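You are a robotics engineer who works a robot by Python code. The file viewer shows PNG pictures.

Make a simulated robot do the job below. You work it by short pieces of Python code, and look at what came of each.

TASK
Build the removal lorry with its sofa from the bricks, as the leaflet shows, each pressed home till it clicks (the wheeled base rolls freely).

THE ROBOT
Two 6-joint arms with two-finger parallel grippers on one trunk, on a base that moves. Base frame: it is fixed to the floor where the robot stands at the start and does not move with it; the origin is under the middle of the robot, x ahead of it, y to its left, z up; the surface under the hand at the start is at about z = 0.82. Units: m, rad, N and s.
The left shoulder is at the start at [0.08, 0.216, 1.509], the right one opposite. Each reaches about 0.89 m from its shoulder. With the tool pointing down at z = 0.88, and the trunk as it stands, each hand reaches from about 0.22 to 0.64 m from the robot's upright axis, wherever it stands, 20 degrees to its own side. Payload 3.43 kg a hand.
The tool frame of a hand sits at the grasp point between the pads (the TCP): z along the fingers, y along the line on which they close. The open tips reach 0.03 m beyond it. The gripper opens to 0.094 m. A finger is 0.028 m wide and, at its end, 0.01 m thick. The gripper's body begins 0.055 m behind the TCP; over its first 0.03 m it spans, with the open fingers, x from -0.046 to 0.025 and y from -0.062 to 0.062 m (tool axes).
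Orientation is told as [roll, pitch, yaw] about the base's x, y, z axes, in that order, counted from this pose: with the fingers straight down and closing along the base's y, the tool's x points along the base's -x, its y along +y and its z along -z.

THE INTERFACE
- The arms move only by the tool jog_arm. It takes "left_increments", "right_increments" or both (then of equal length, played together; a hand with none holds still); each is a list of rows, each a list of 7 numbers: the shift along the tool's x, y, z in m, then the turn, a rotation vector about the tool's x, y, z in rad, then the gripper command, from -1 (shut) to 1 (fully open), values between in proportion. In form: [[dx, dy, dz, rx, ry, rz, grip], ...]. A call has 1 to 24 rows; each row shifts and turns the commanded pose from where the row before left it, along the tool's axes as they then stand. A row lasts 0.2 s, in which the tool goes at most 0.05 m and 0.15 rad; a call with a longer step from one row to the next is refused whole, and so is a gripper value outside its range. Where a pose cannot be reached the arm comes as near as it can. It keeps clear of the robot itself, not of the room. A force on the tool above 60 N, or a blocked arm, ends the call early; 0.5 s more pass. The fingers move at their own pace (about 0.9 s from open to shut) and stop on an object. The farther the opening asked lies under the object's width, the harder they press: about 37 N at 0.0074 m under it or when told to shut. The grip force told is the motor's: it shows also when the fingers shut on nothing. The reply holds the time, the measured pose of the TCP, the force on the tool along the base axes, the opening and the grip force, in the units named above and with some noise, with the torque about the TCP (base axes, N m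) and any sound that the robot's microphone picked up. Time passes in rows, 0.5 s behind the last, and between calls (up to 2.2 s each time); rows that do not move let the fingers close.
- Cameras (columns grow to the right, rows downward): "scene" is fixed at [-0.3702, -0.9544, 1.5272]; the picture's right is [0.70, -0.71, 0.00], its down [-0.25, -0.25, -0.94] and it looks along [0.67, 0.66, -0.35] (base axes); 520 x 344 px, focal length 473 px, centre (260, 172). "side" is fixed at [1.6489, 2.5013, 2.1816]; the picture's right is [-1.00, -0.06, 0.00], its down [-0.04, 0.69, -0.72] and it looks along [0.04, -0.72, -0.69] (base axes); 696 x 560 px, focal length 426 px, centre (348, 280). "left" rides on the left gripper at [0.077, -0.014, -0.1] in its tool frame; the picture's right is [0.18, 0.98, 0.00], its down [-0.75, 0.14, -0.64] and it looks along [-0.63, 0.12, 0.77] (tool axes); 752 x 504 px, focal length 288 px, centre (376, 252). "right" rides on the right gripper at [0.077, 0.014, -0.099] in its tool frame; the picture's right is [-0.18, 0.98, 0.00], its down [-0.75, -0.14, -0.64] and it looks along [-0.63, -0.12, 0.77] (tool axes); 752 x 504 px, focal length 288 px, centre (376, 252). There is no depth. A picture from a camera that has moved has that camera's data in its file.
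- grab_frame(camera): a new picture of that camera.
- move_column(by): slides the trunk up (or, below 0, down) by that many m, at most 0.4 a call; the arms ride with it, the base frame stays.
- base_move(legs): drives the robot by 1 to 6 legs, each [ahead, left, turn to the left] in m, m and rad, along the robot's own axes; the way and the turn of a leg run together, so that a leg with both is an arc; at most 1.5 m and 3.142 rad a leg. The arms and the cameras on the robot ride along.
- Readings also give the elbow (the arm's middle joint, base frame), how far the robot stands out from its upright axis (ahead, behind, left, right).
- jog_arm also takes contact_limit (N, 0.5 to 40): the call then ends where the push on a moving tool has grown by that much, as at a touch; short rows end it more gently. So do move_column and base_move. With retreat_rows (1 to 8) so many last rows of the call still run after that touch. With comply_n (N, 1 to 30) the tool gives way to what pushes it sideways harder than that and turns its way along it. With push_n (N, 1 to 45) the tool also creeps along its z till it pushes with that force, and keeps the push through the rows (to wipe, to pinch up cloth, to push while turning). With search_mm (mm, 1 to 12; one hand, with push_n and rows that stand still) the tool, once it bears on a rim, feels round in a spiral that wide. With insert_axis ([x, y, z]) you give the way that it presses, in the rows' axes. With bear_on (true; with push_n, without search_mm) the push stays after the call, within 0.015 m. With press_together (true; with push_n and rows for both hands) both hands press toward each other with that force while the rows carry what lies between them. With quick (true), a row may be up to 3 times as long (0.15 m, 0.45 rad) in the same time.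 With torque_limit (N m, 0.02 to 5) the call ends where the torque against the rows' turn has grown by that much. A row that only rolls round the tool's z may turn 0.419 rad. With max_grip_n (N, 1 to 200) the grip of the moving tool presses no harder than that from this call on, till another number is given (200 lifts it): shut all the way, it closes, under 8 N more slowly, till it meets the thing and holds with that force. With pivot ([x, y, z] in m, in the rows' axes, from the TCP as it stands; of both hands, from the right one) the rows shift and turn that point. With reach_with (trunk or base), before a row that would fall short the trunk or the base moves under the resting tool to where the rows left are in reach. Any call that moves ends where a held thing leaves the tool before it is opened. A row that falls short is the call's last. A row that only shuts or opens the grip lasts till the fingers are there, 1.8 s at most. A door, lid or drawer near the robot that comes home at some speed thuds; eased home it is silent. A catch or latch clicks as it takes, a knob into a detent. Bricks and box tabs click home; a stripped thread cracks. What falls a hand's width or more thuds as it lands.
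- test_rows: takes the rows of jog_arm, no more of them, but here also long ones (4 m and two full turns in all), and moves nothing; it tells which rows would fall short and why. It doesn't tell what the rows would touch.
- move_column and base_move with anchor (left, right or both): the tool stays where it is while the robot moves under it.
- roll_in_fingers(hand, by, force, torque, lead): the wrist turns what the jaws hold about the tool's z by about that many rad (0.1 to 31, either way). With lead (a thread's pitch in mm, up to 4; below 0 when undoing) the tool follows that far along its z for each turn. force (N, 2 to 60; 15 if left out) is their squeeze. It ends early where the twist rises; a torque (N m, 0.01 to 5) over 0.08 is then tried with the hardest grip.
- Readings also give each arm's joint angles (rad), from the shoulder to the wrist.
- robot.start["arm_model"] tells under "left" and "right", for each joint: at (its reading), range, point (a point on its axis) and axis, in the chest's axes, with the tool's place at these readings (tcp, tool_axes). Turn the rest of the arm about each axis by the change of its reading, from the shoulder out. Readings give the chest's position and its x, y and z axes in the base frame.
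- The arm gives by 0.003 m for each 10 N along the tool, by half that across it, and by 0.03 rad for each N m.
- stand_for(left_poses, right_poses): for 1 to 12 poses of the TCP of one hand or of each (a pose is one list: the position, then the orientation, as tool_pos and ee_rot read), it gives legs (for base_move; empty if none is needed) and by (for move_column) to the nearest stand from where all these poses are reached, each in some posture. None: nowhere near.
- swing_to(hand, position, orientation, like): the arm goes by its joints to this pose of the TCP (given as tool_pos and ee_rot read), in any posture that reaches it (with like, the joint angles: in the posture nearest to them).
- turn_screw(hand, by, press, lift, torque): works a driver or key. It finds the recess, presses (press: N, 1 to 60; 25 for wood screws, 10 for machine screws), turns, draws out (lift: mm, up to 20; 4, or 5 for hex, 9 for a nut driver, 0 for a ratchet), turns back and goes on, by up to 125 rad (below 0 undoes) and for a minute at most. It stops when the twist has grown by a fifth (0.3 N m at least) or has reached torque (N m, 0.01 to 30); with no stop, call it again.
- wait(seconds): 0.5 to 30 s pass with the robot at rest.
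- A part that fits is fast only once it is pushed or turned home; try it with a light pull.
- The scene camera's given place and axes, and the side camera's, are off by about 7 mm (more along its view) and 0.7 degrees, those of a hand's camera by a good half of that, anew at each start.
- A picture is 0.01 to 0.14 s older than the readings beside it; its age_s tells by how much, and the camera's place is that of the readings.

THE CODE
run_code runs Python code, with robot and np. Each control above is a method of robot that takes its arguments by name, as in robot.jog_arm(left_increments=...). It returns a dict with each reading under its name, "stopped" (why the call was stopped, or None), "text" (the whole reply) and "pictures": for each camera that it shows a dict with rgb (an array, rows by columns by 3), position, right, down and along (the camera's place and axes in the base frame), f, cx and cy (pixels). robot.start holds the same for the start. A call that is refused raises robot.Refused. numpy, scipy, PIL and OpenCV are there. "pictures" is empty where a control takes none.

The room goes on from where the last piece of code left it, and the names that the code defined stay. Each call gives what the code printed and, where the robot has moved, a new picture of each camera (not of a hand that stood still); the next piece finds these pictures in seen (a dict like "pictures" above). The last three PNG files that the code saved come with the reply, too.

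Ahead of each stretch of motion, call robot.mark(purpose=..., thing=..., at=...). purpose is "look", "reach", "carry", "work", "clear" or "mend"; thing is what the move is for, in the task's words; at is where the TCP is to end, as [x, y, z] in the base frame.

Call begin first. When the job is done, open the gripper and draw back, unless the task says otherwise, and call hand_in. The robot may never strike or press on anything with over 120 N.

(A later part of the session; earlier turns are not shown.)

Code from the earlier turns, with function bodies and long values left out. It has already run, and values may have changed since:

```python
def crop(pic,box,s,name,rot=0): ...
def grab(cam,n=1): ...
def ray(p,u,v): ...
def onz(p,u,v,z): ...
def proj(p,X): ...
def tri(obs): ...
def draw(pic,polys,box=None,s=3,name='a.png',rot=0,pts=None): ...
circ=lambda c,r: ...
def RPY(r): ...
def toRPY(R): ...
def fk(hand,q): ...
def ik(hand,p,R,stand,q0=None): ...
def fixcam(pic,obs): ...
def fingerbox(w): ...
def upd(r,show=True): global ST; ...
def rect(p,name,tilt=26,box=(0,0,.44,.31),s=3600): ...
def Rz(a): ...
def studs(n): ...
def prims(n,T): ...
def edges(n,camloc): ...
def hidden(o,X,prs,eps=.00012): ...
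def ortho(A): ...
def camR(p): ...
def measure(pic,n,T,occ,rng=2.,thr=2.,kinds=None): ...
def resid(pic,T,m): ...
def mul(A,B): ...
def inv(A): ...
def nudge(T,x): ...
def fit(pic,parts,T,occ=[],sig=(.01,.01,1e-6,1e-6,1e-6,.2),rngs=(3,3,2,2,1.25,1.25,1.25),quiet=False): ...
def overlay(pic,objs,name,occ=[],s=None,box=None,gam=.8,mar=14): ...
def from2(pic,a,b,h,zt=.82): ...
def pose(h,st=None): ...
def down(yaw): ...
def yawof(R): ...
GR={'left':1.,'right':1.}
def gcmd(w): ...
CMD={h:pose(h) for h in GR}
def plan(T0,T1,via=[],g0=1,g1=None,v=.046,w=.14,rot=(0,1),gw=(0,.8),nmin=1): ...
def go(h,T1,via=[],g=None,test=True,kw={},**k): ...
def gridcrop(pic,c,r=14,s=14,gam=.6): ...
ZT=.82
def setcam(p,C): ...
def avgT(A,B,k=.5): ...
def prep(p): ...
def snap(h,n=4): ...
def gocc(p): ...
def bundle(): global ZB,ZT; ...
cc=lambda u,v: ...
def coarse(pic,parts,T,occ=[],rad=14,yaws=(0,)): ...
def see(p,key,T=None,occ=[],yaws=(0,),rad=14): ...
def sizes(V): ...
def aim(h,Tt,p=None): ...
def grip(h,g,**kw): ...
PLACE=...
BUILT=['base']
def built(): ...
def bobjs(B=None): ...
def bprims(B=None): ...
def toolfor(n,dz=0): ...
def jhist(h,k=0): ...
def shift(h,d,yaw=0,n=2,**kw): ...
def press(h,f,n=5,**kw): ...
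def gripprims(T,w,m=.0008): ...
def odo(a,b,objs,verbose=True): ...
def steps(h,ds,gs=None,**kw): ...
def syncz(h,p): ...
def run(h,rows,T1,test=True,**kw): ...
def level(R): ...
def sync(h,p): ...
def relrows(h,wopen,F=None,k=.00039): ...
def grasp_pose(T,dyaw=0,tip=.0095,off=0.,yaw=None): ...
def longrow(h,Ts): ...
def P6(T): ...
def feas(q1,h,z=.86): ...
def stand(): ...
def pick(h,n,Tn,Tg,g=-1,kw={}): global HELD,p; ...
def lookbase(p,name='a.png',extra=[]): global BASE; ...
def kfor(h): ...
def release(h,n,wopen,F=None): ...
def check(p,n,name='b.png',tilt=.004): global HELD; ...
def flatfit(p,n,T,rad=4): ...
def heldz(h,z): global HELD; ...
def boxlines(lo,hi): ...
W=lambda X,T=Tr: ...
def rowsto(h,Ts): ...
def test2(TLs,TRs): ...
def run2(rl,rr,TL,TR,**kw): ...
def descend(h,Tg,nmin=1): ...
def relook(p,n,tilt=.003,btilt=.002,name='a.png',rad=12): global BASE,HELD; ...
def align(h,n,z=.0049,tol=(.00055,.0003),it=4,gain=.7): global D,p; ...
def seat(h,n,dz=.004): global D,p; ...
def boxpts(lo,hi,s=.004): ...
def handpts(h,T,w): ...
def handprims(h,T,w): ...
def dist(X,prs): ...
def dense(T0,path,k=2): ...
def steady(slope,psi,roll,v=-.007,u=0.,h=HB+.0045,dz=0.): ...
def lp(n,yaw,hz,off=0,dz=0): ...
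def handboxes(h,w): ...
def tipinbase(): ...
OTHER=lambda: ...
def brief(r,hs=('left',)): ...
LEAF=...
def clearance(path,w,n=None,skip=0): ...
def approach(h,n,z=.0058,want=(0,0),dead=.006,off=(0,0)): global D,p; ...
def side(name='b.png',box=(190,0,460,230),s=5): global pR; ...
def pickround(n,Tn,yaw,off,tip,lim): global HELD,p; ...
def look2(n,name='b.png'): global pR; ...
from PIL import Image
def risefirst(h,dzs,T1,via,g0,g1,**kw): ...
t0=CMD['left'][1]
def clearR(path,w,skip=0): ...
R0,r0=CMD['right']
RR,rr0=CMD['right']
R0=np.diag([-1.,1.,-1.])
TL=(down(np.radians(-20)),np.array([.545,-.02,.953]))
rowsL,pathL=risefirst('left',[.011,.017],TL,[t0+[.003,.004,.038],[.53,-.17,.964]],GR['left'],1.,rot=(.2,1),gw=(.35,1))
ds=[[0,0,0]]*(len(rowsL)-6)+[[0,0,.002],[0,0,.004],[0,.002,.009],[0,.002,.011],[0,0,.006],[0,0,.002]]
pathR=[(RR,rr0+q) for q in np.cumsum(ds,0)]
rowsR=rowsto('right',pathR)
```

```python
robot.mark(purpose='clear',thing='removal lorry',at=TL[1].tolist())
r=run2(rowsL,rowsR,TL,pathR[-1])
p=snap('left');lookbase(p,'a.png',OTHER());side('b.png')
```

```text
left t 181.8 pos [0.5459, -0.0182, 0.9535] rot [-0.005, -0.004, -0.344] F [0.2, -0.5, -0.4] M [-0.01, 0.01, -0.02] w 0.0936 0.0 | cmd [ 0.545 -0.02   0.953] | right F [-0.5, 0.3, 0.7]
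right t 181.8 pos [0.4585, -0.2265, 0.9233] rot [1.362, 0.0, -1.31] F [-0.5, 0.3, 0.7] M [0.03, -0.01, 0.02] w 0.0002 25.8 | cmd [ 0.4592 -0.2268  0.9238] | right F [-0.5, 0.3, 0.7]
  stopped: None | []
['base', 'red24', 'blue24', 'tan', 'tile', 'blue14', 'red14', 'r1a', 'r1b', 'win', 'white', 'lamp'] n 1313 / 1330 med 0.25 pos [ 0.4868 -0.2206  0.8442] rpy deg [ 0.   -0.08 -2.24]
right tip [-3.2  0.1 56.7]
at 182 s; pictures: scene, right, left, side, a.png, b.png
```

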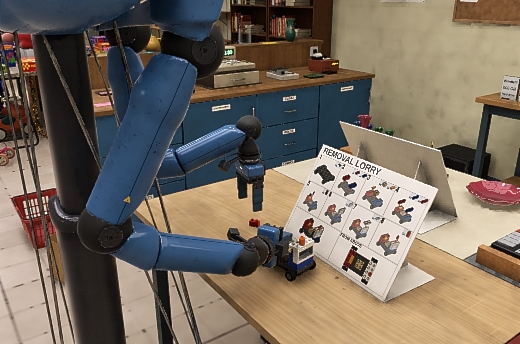

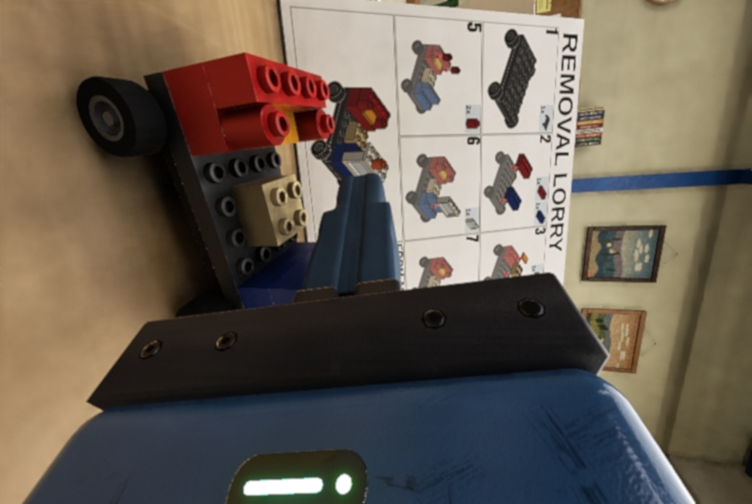

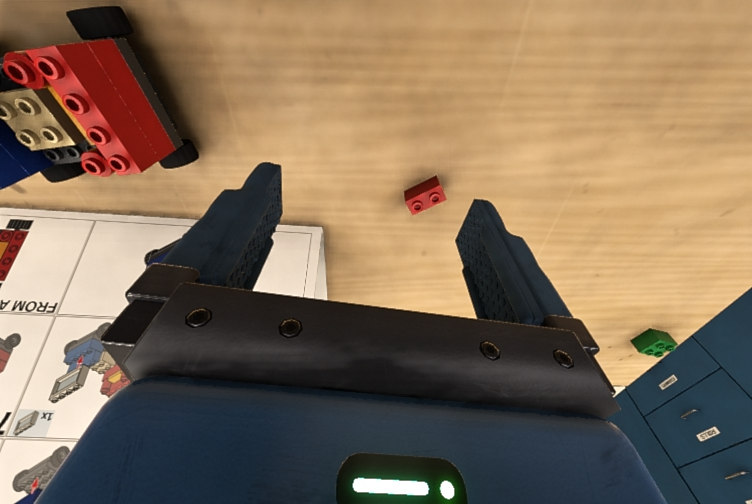

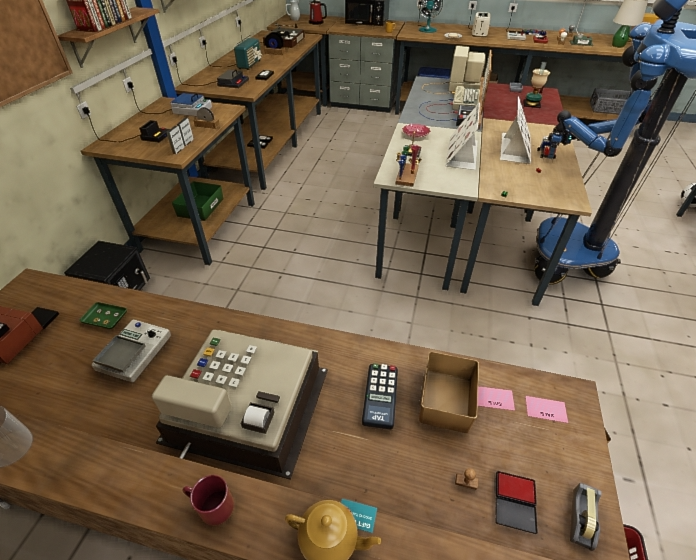

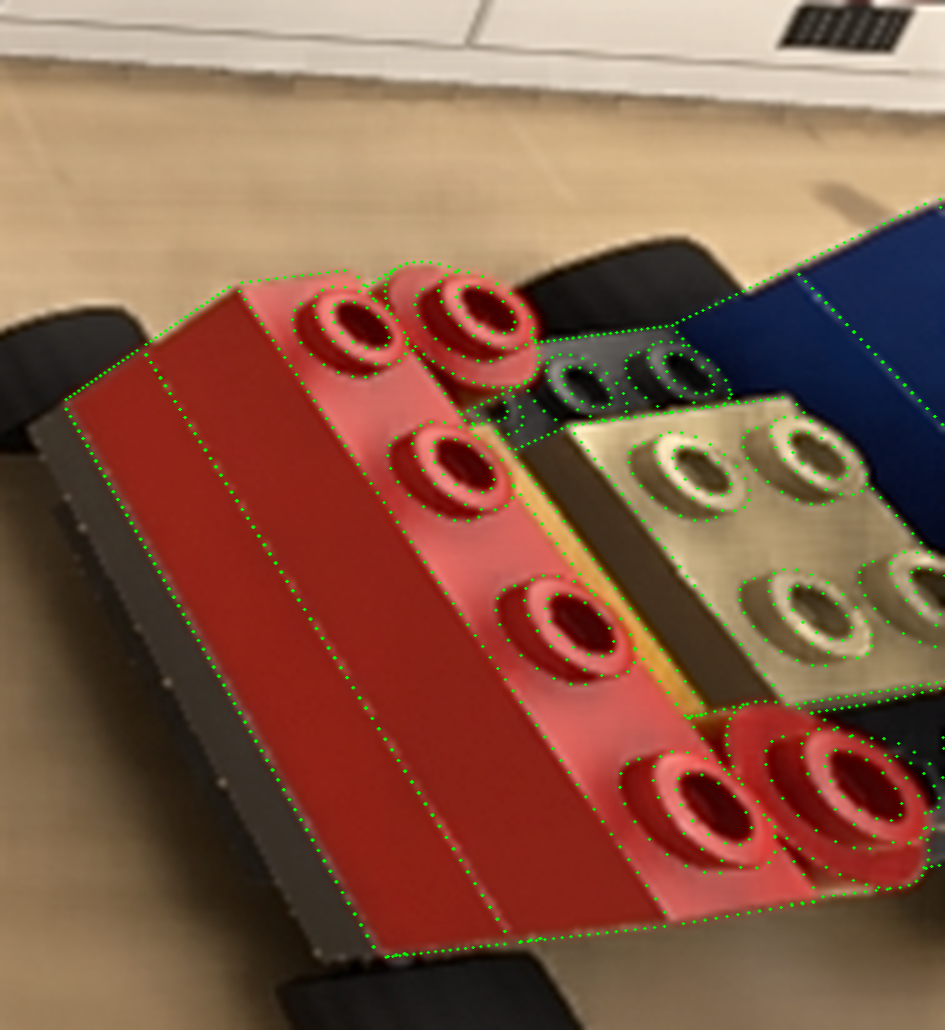

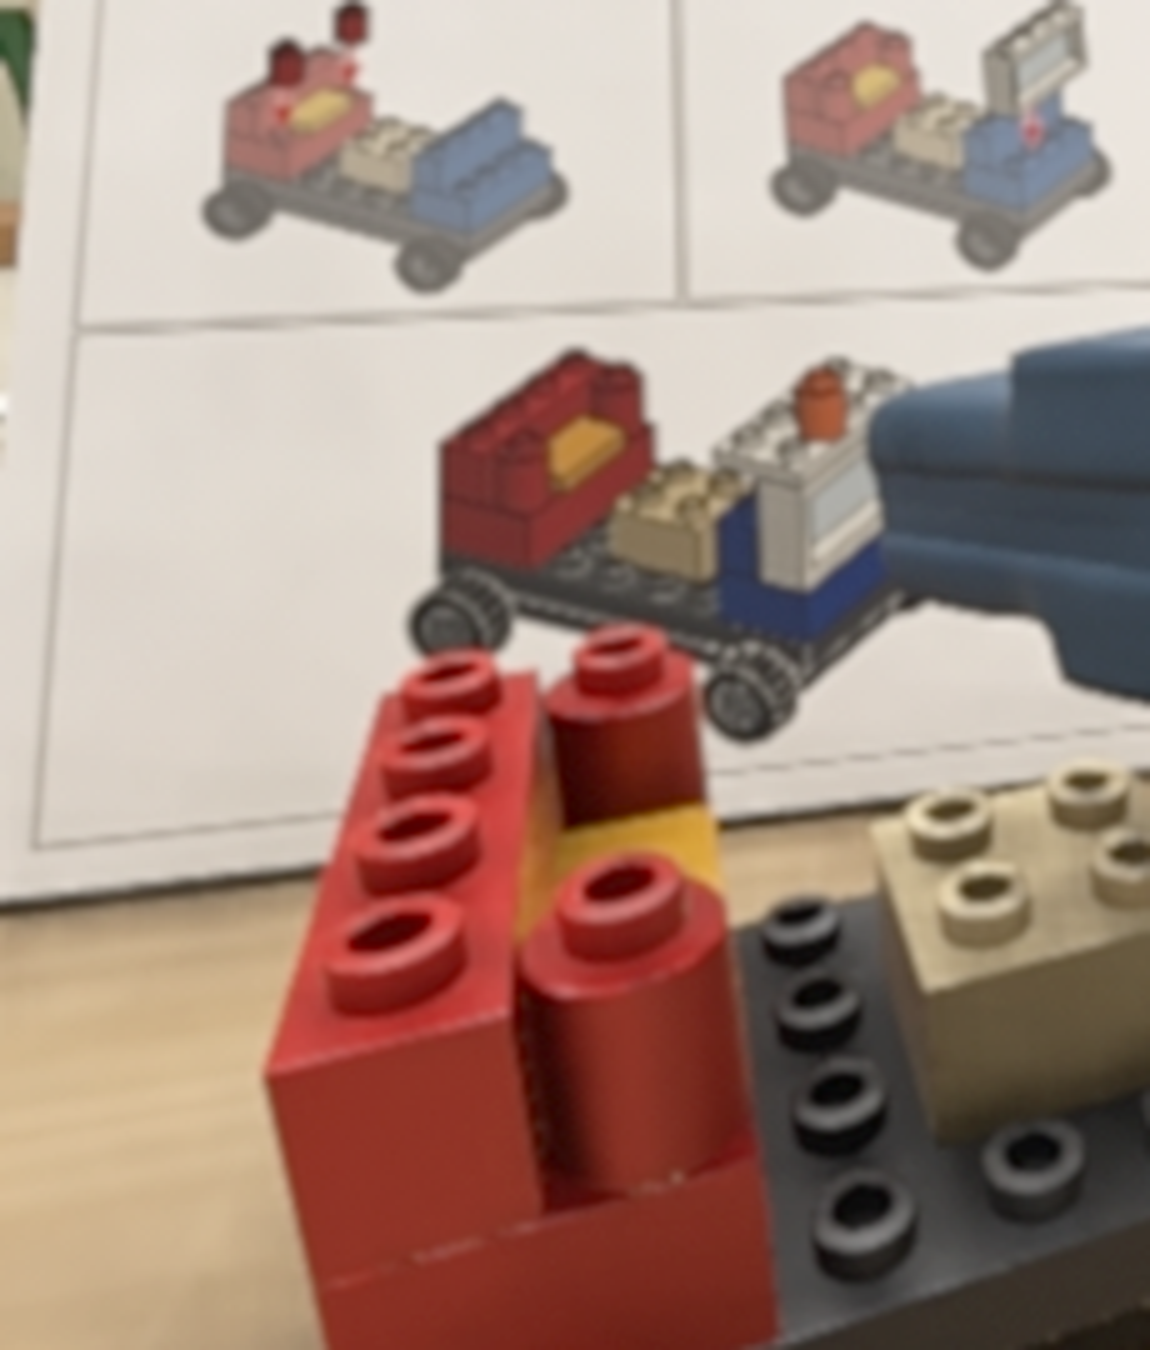

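```python
at=pose('right')[1]+np.array([-.961,.277,0])*.17
robot.mark(purpose='clear',thing='removal lorry',at=at.tolist())
r=upd(robot.base_move(legs=[[-.17,0,0]]),False);print(r['stopped'],r['text'])
if not r['stopped']:
    CMD['right']=pose('right');CMD['left']=pose('left');grip('right',1.)
pR=snap('right');q=dict(pR);q['rgb']=(255*(pR['rgb']/255.)**.75).astype(np.uint8);crop(q,(200,0,520,300),4,'b.png',90)
p=snap('left');lookbase(p,'a.png')
```

```text
None clock: 183.8
left_tool_pos: [0.3829, 0.027, 0.9543]
left_ee_rot: [-0.004, -0.005, -0.346]
left_force: [0.3, 0.3, -0.4]
left_torque: [-0.03, -0.02, 0.0]
left_grip_width: 0.0936
left_gripper_force: 0.1
left_joint angles: [-0.346, -0.096, 0.0, 2.084, 0.002, -1.983, 0.284]
left_elbow: [0.1361, 0.2065, 1.0644]
right_tool_pos: [0.2968, -0.1805, 0.9224]
right_ee_rot: [1.365, -0.003, -1.312]
right_force: [-0.5, -0.5, 0.0]
right_torque: [-0.01, 0.03, 0.01]
right_grip_width: 0.0002
right_gripper_force: 26.2
right_joint angles: [0.014, -0.646, 0.0, 1.838, 1.789, -0.555, -0.384]
right_elbow: [-0.1664, -0.1518, 1.114]
trunk travel left (down, up): [-0.76, 0.08]
robot x, y, heading: [-0.0049, 0.0238, -0.277]
stands out: [0.418, 0.359, 0.372, 0.347]
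chest position: [-0.0063, 0.0254, 1.429]
chest axes: [[0.9606, -0.2781, 0.001], [0.2781, 0.9606, 0.0001], [-0.0009, 0.0002, 1.0]]
right t 185.2 pos [0.2971, -0.1798, 0.9223] rot [1.363, -0.001, -1.312] F [0.5, 0.5, 1.2] M [0.0, -0.01, 0.02] w 0.0936 0.0 | cmd [ 0.2968 -0.1805  0.9224] | right F [0.5, 0.5, 1.2]
  stopped: None | ['left_mean force: [0.01, 0.31, -0.15]', 'right_mean force: [-0.14, -0.13, 0.12]']
['base', 'red24', 'blue24', 'tan', 'tile', 'blue14', 'red14', 'r1a', 'r1b', 'win', 'white', 'lamp'] n 124 / 125 med 0.17 pos [ 0.4796 -0.2051  0.844 ] rpy deg [ 0.02 -0.03 -2.64]
at 185 s; pictures: scene, right, left, side, b.png, a.png
```

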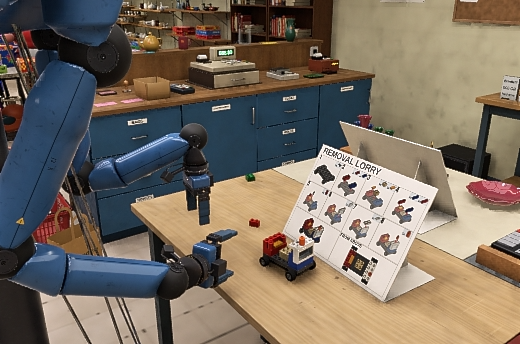

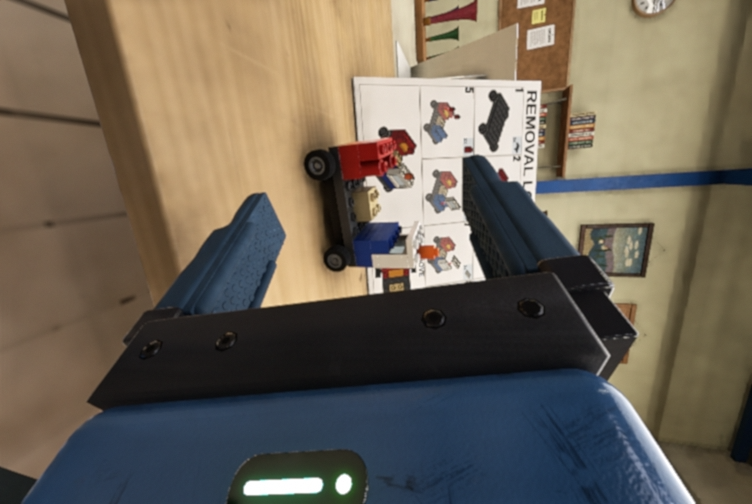

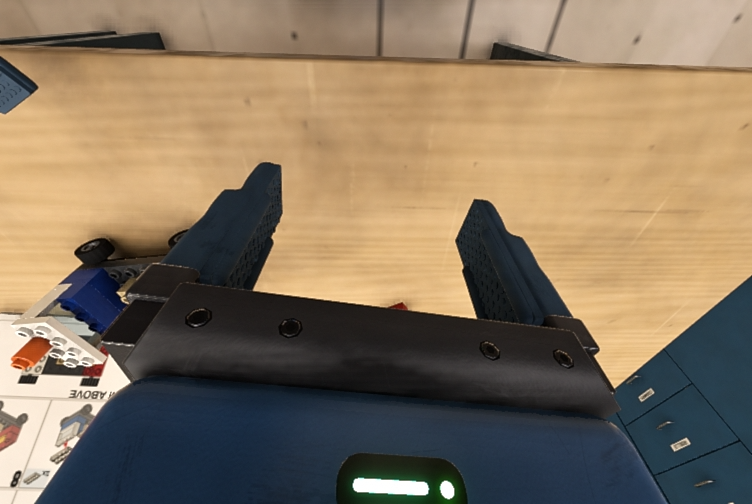

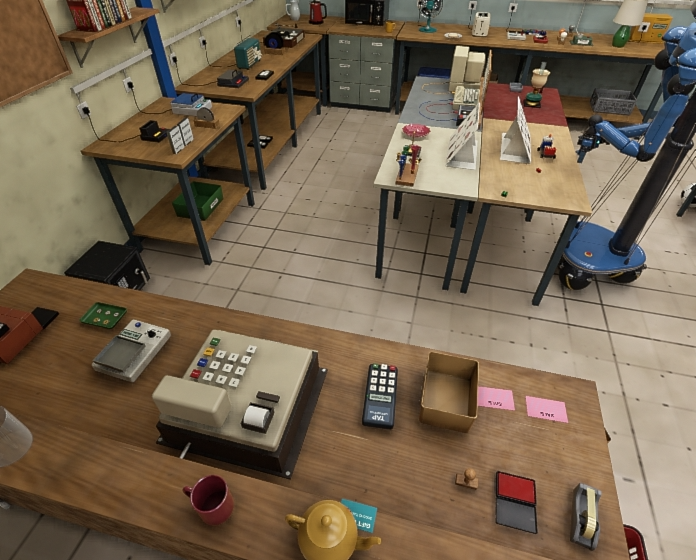

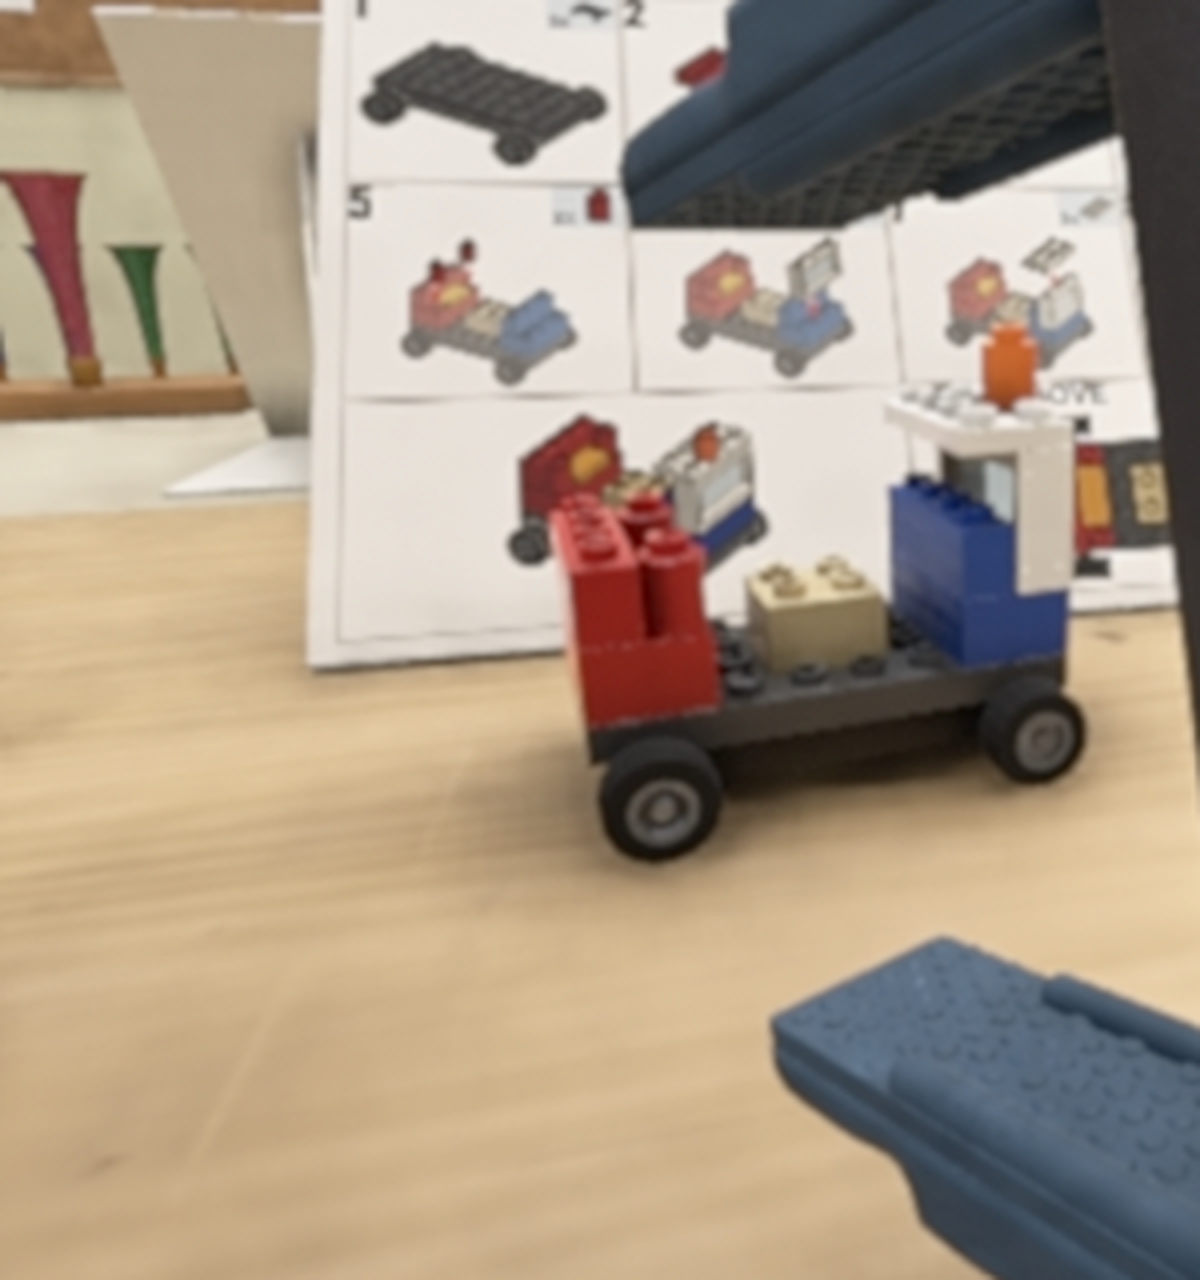

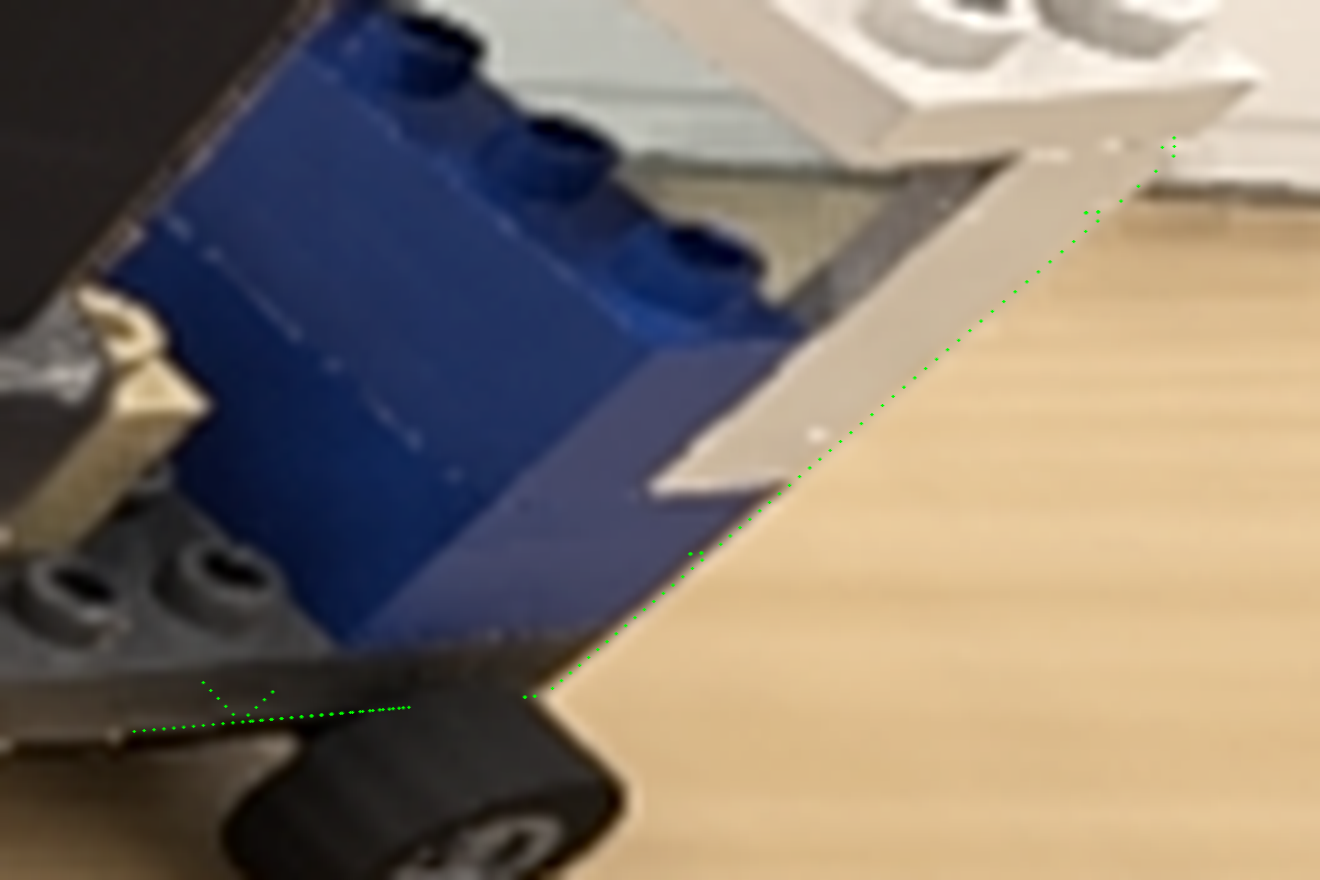

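```python
BASE=(Rz(np.radians(-2.24)),np.array([.4868,-.2206,.8442]))
pR=snap('right',6)
B,_=fit(pR,built(),coarse(pR,built(),BASE,[],8),[],(.005,.005,.005,.01,.01,.02),(3,2,2,1.5,1.5))
q=dict(pR);q['rgb']=(255*(pR['rgb']/255.)**.75).astype(np.uint8)
o=np.array(pR['position']);A=[]
for k in BUILT:
    Tn=mul(B,PLACE[k]);P,_,K=edges(k,Tn[0].T@(o-Tn[1]));X=P@Tn[0].T+Tn[1];A.append(proj(pR,X[~hidden(o,X,bprims(B))])[::2])
draw(q,[],(295,125,450,280),8,'a.png',90,[(np.concatenate(A),(0,255,0))])
s0=np.asarray(robot.start['pictures']['scene']['rgb']);s1=grab('scene',4)['rgb']
Image.fromarray(np.vstack([s0[120:330,130:480],s1[120:330,130:480]])).resize((350*3,420*3),Image.LANCZOS).save('b.png')
```

```text
['base', 'red24', 'blue24', 'tan', 'tile', 'blue14', 'red14', 'r1a', 'r1b', 'win', 'white', 'lamp'] n 2995 / 3124 med 0.4 pos [ 0.4895 -0.2222  0.8436] rpy deg [-0.69 -0.06 -3.84]
at 185 s; pictures: a.png, b.png
```

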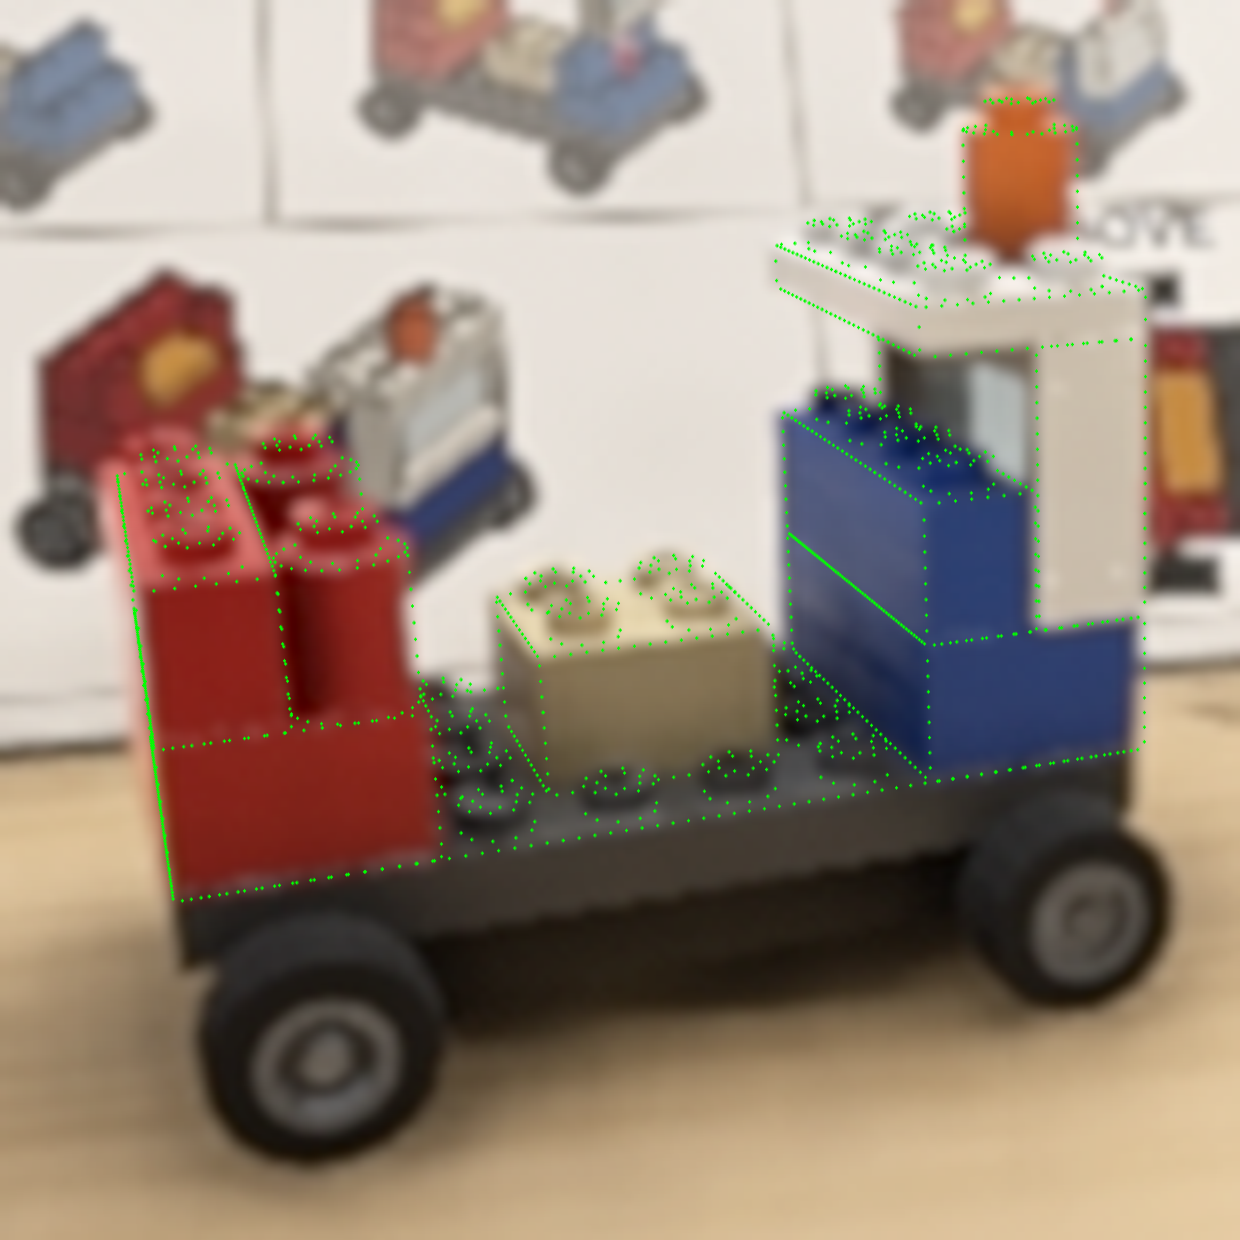

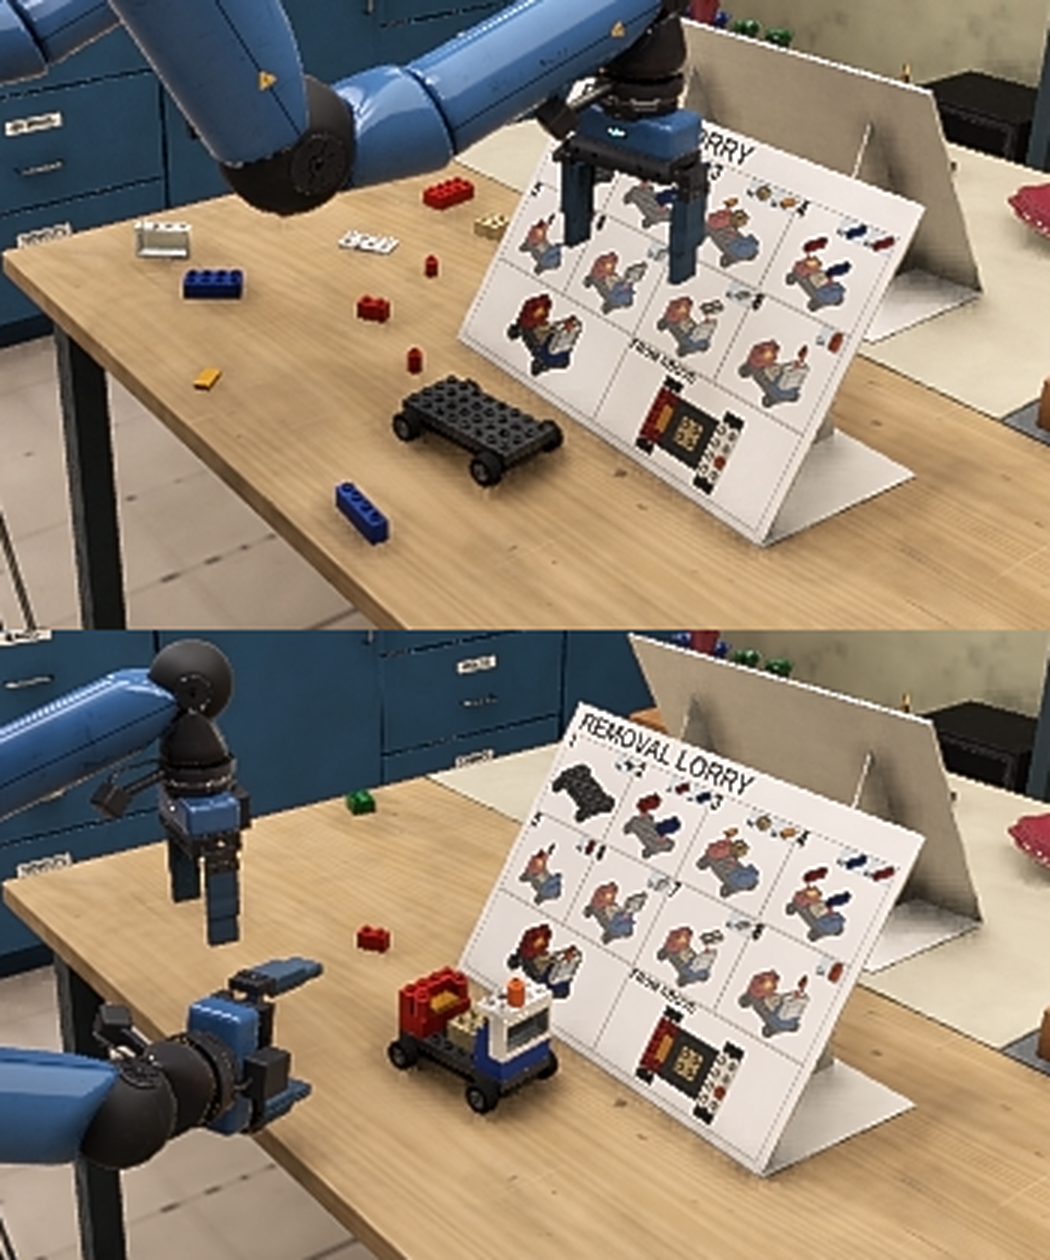

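Request:
hand_in()

```text
Handed in.
```

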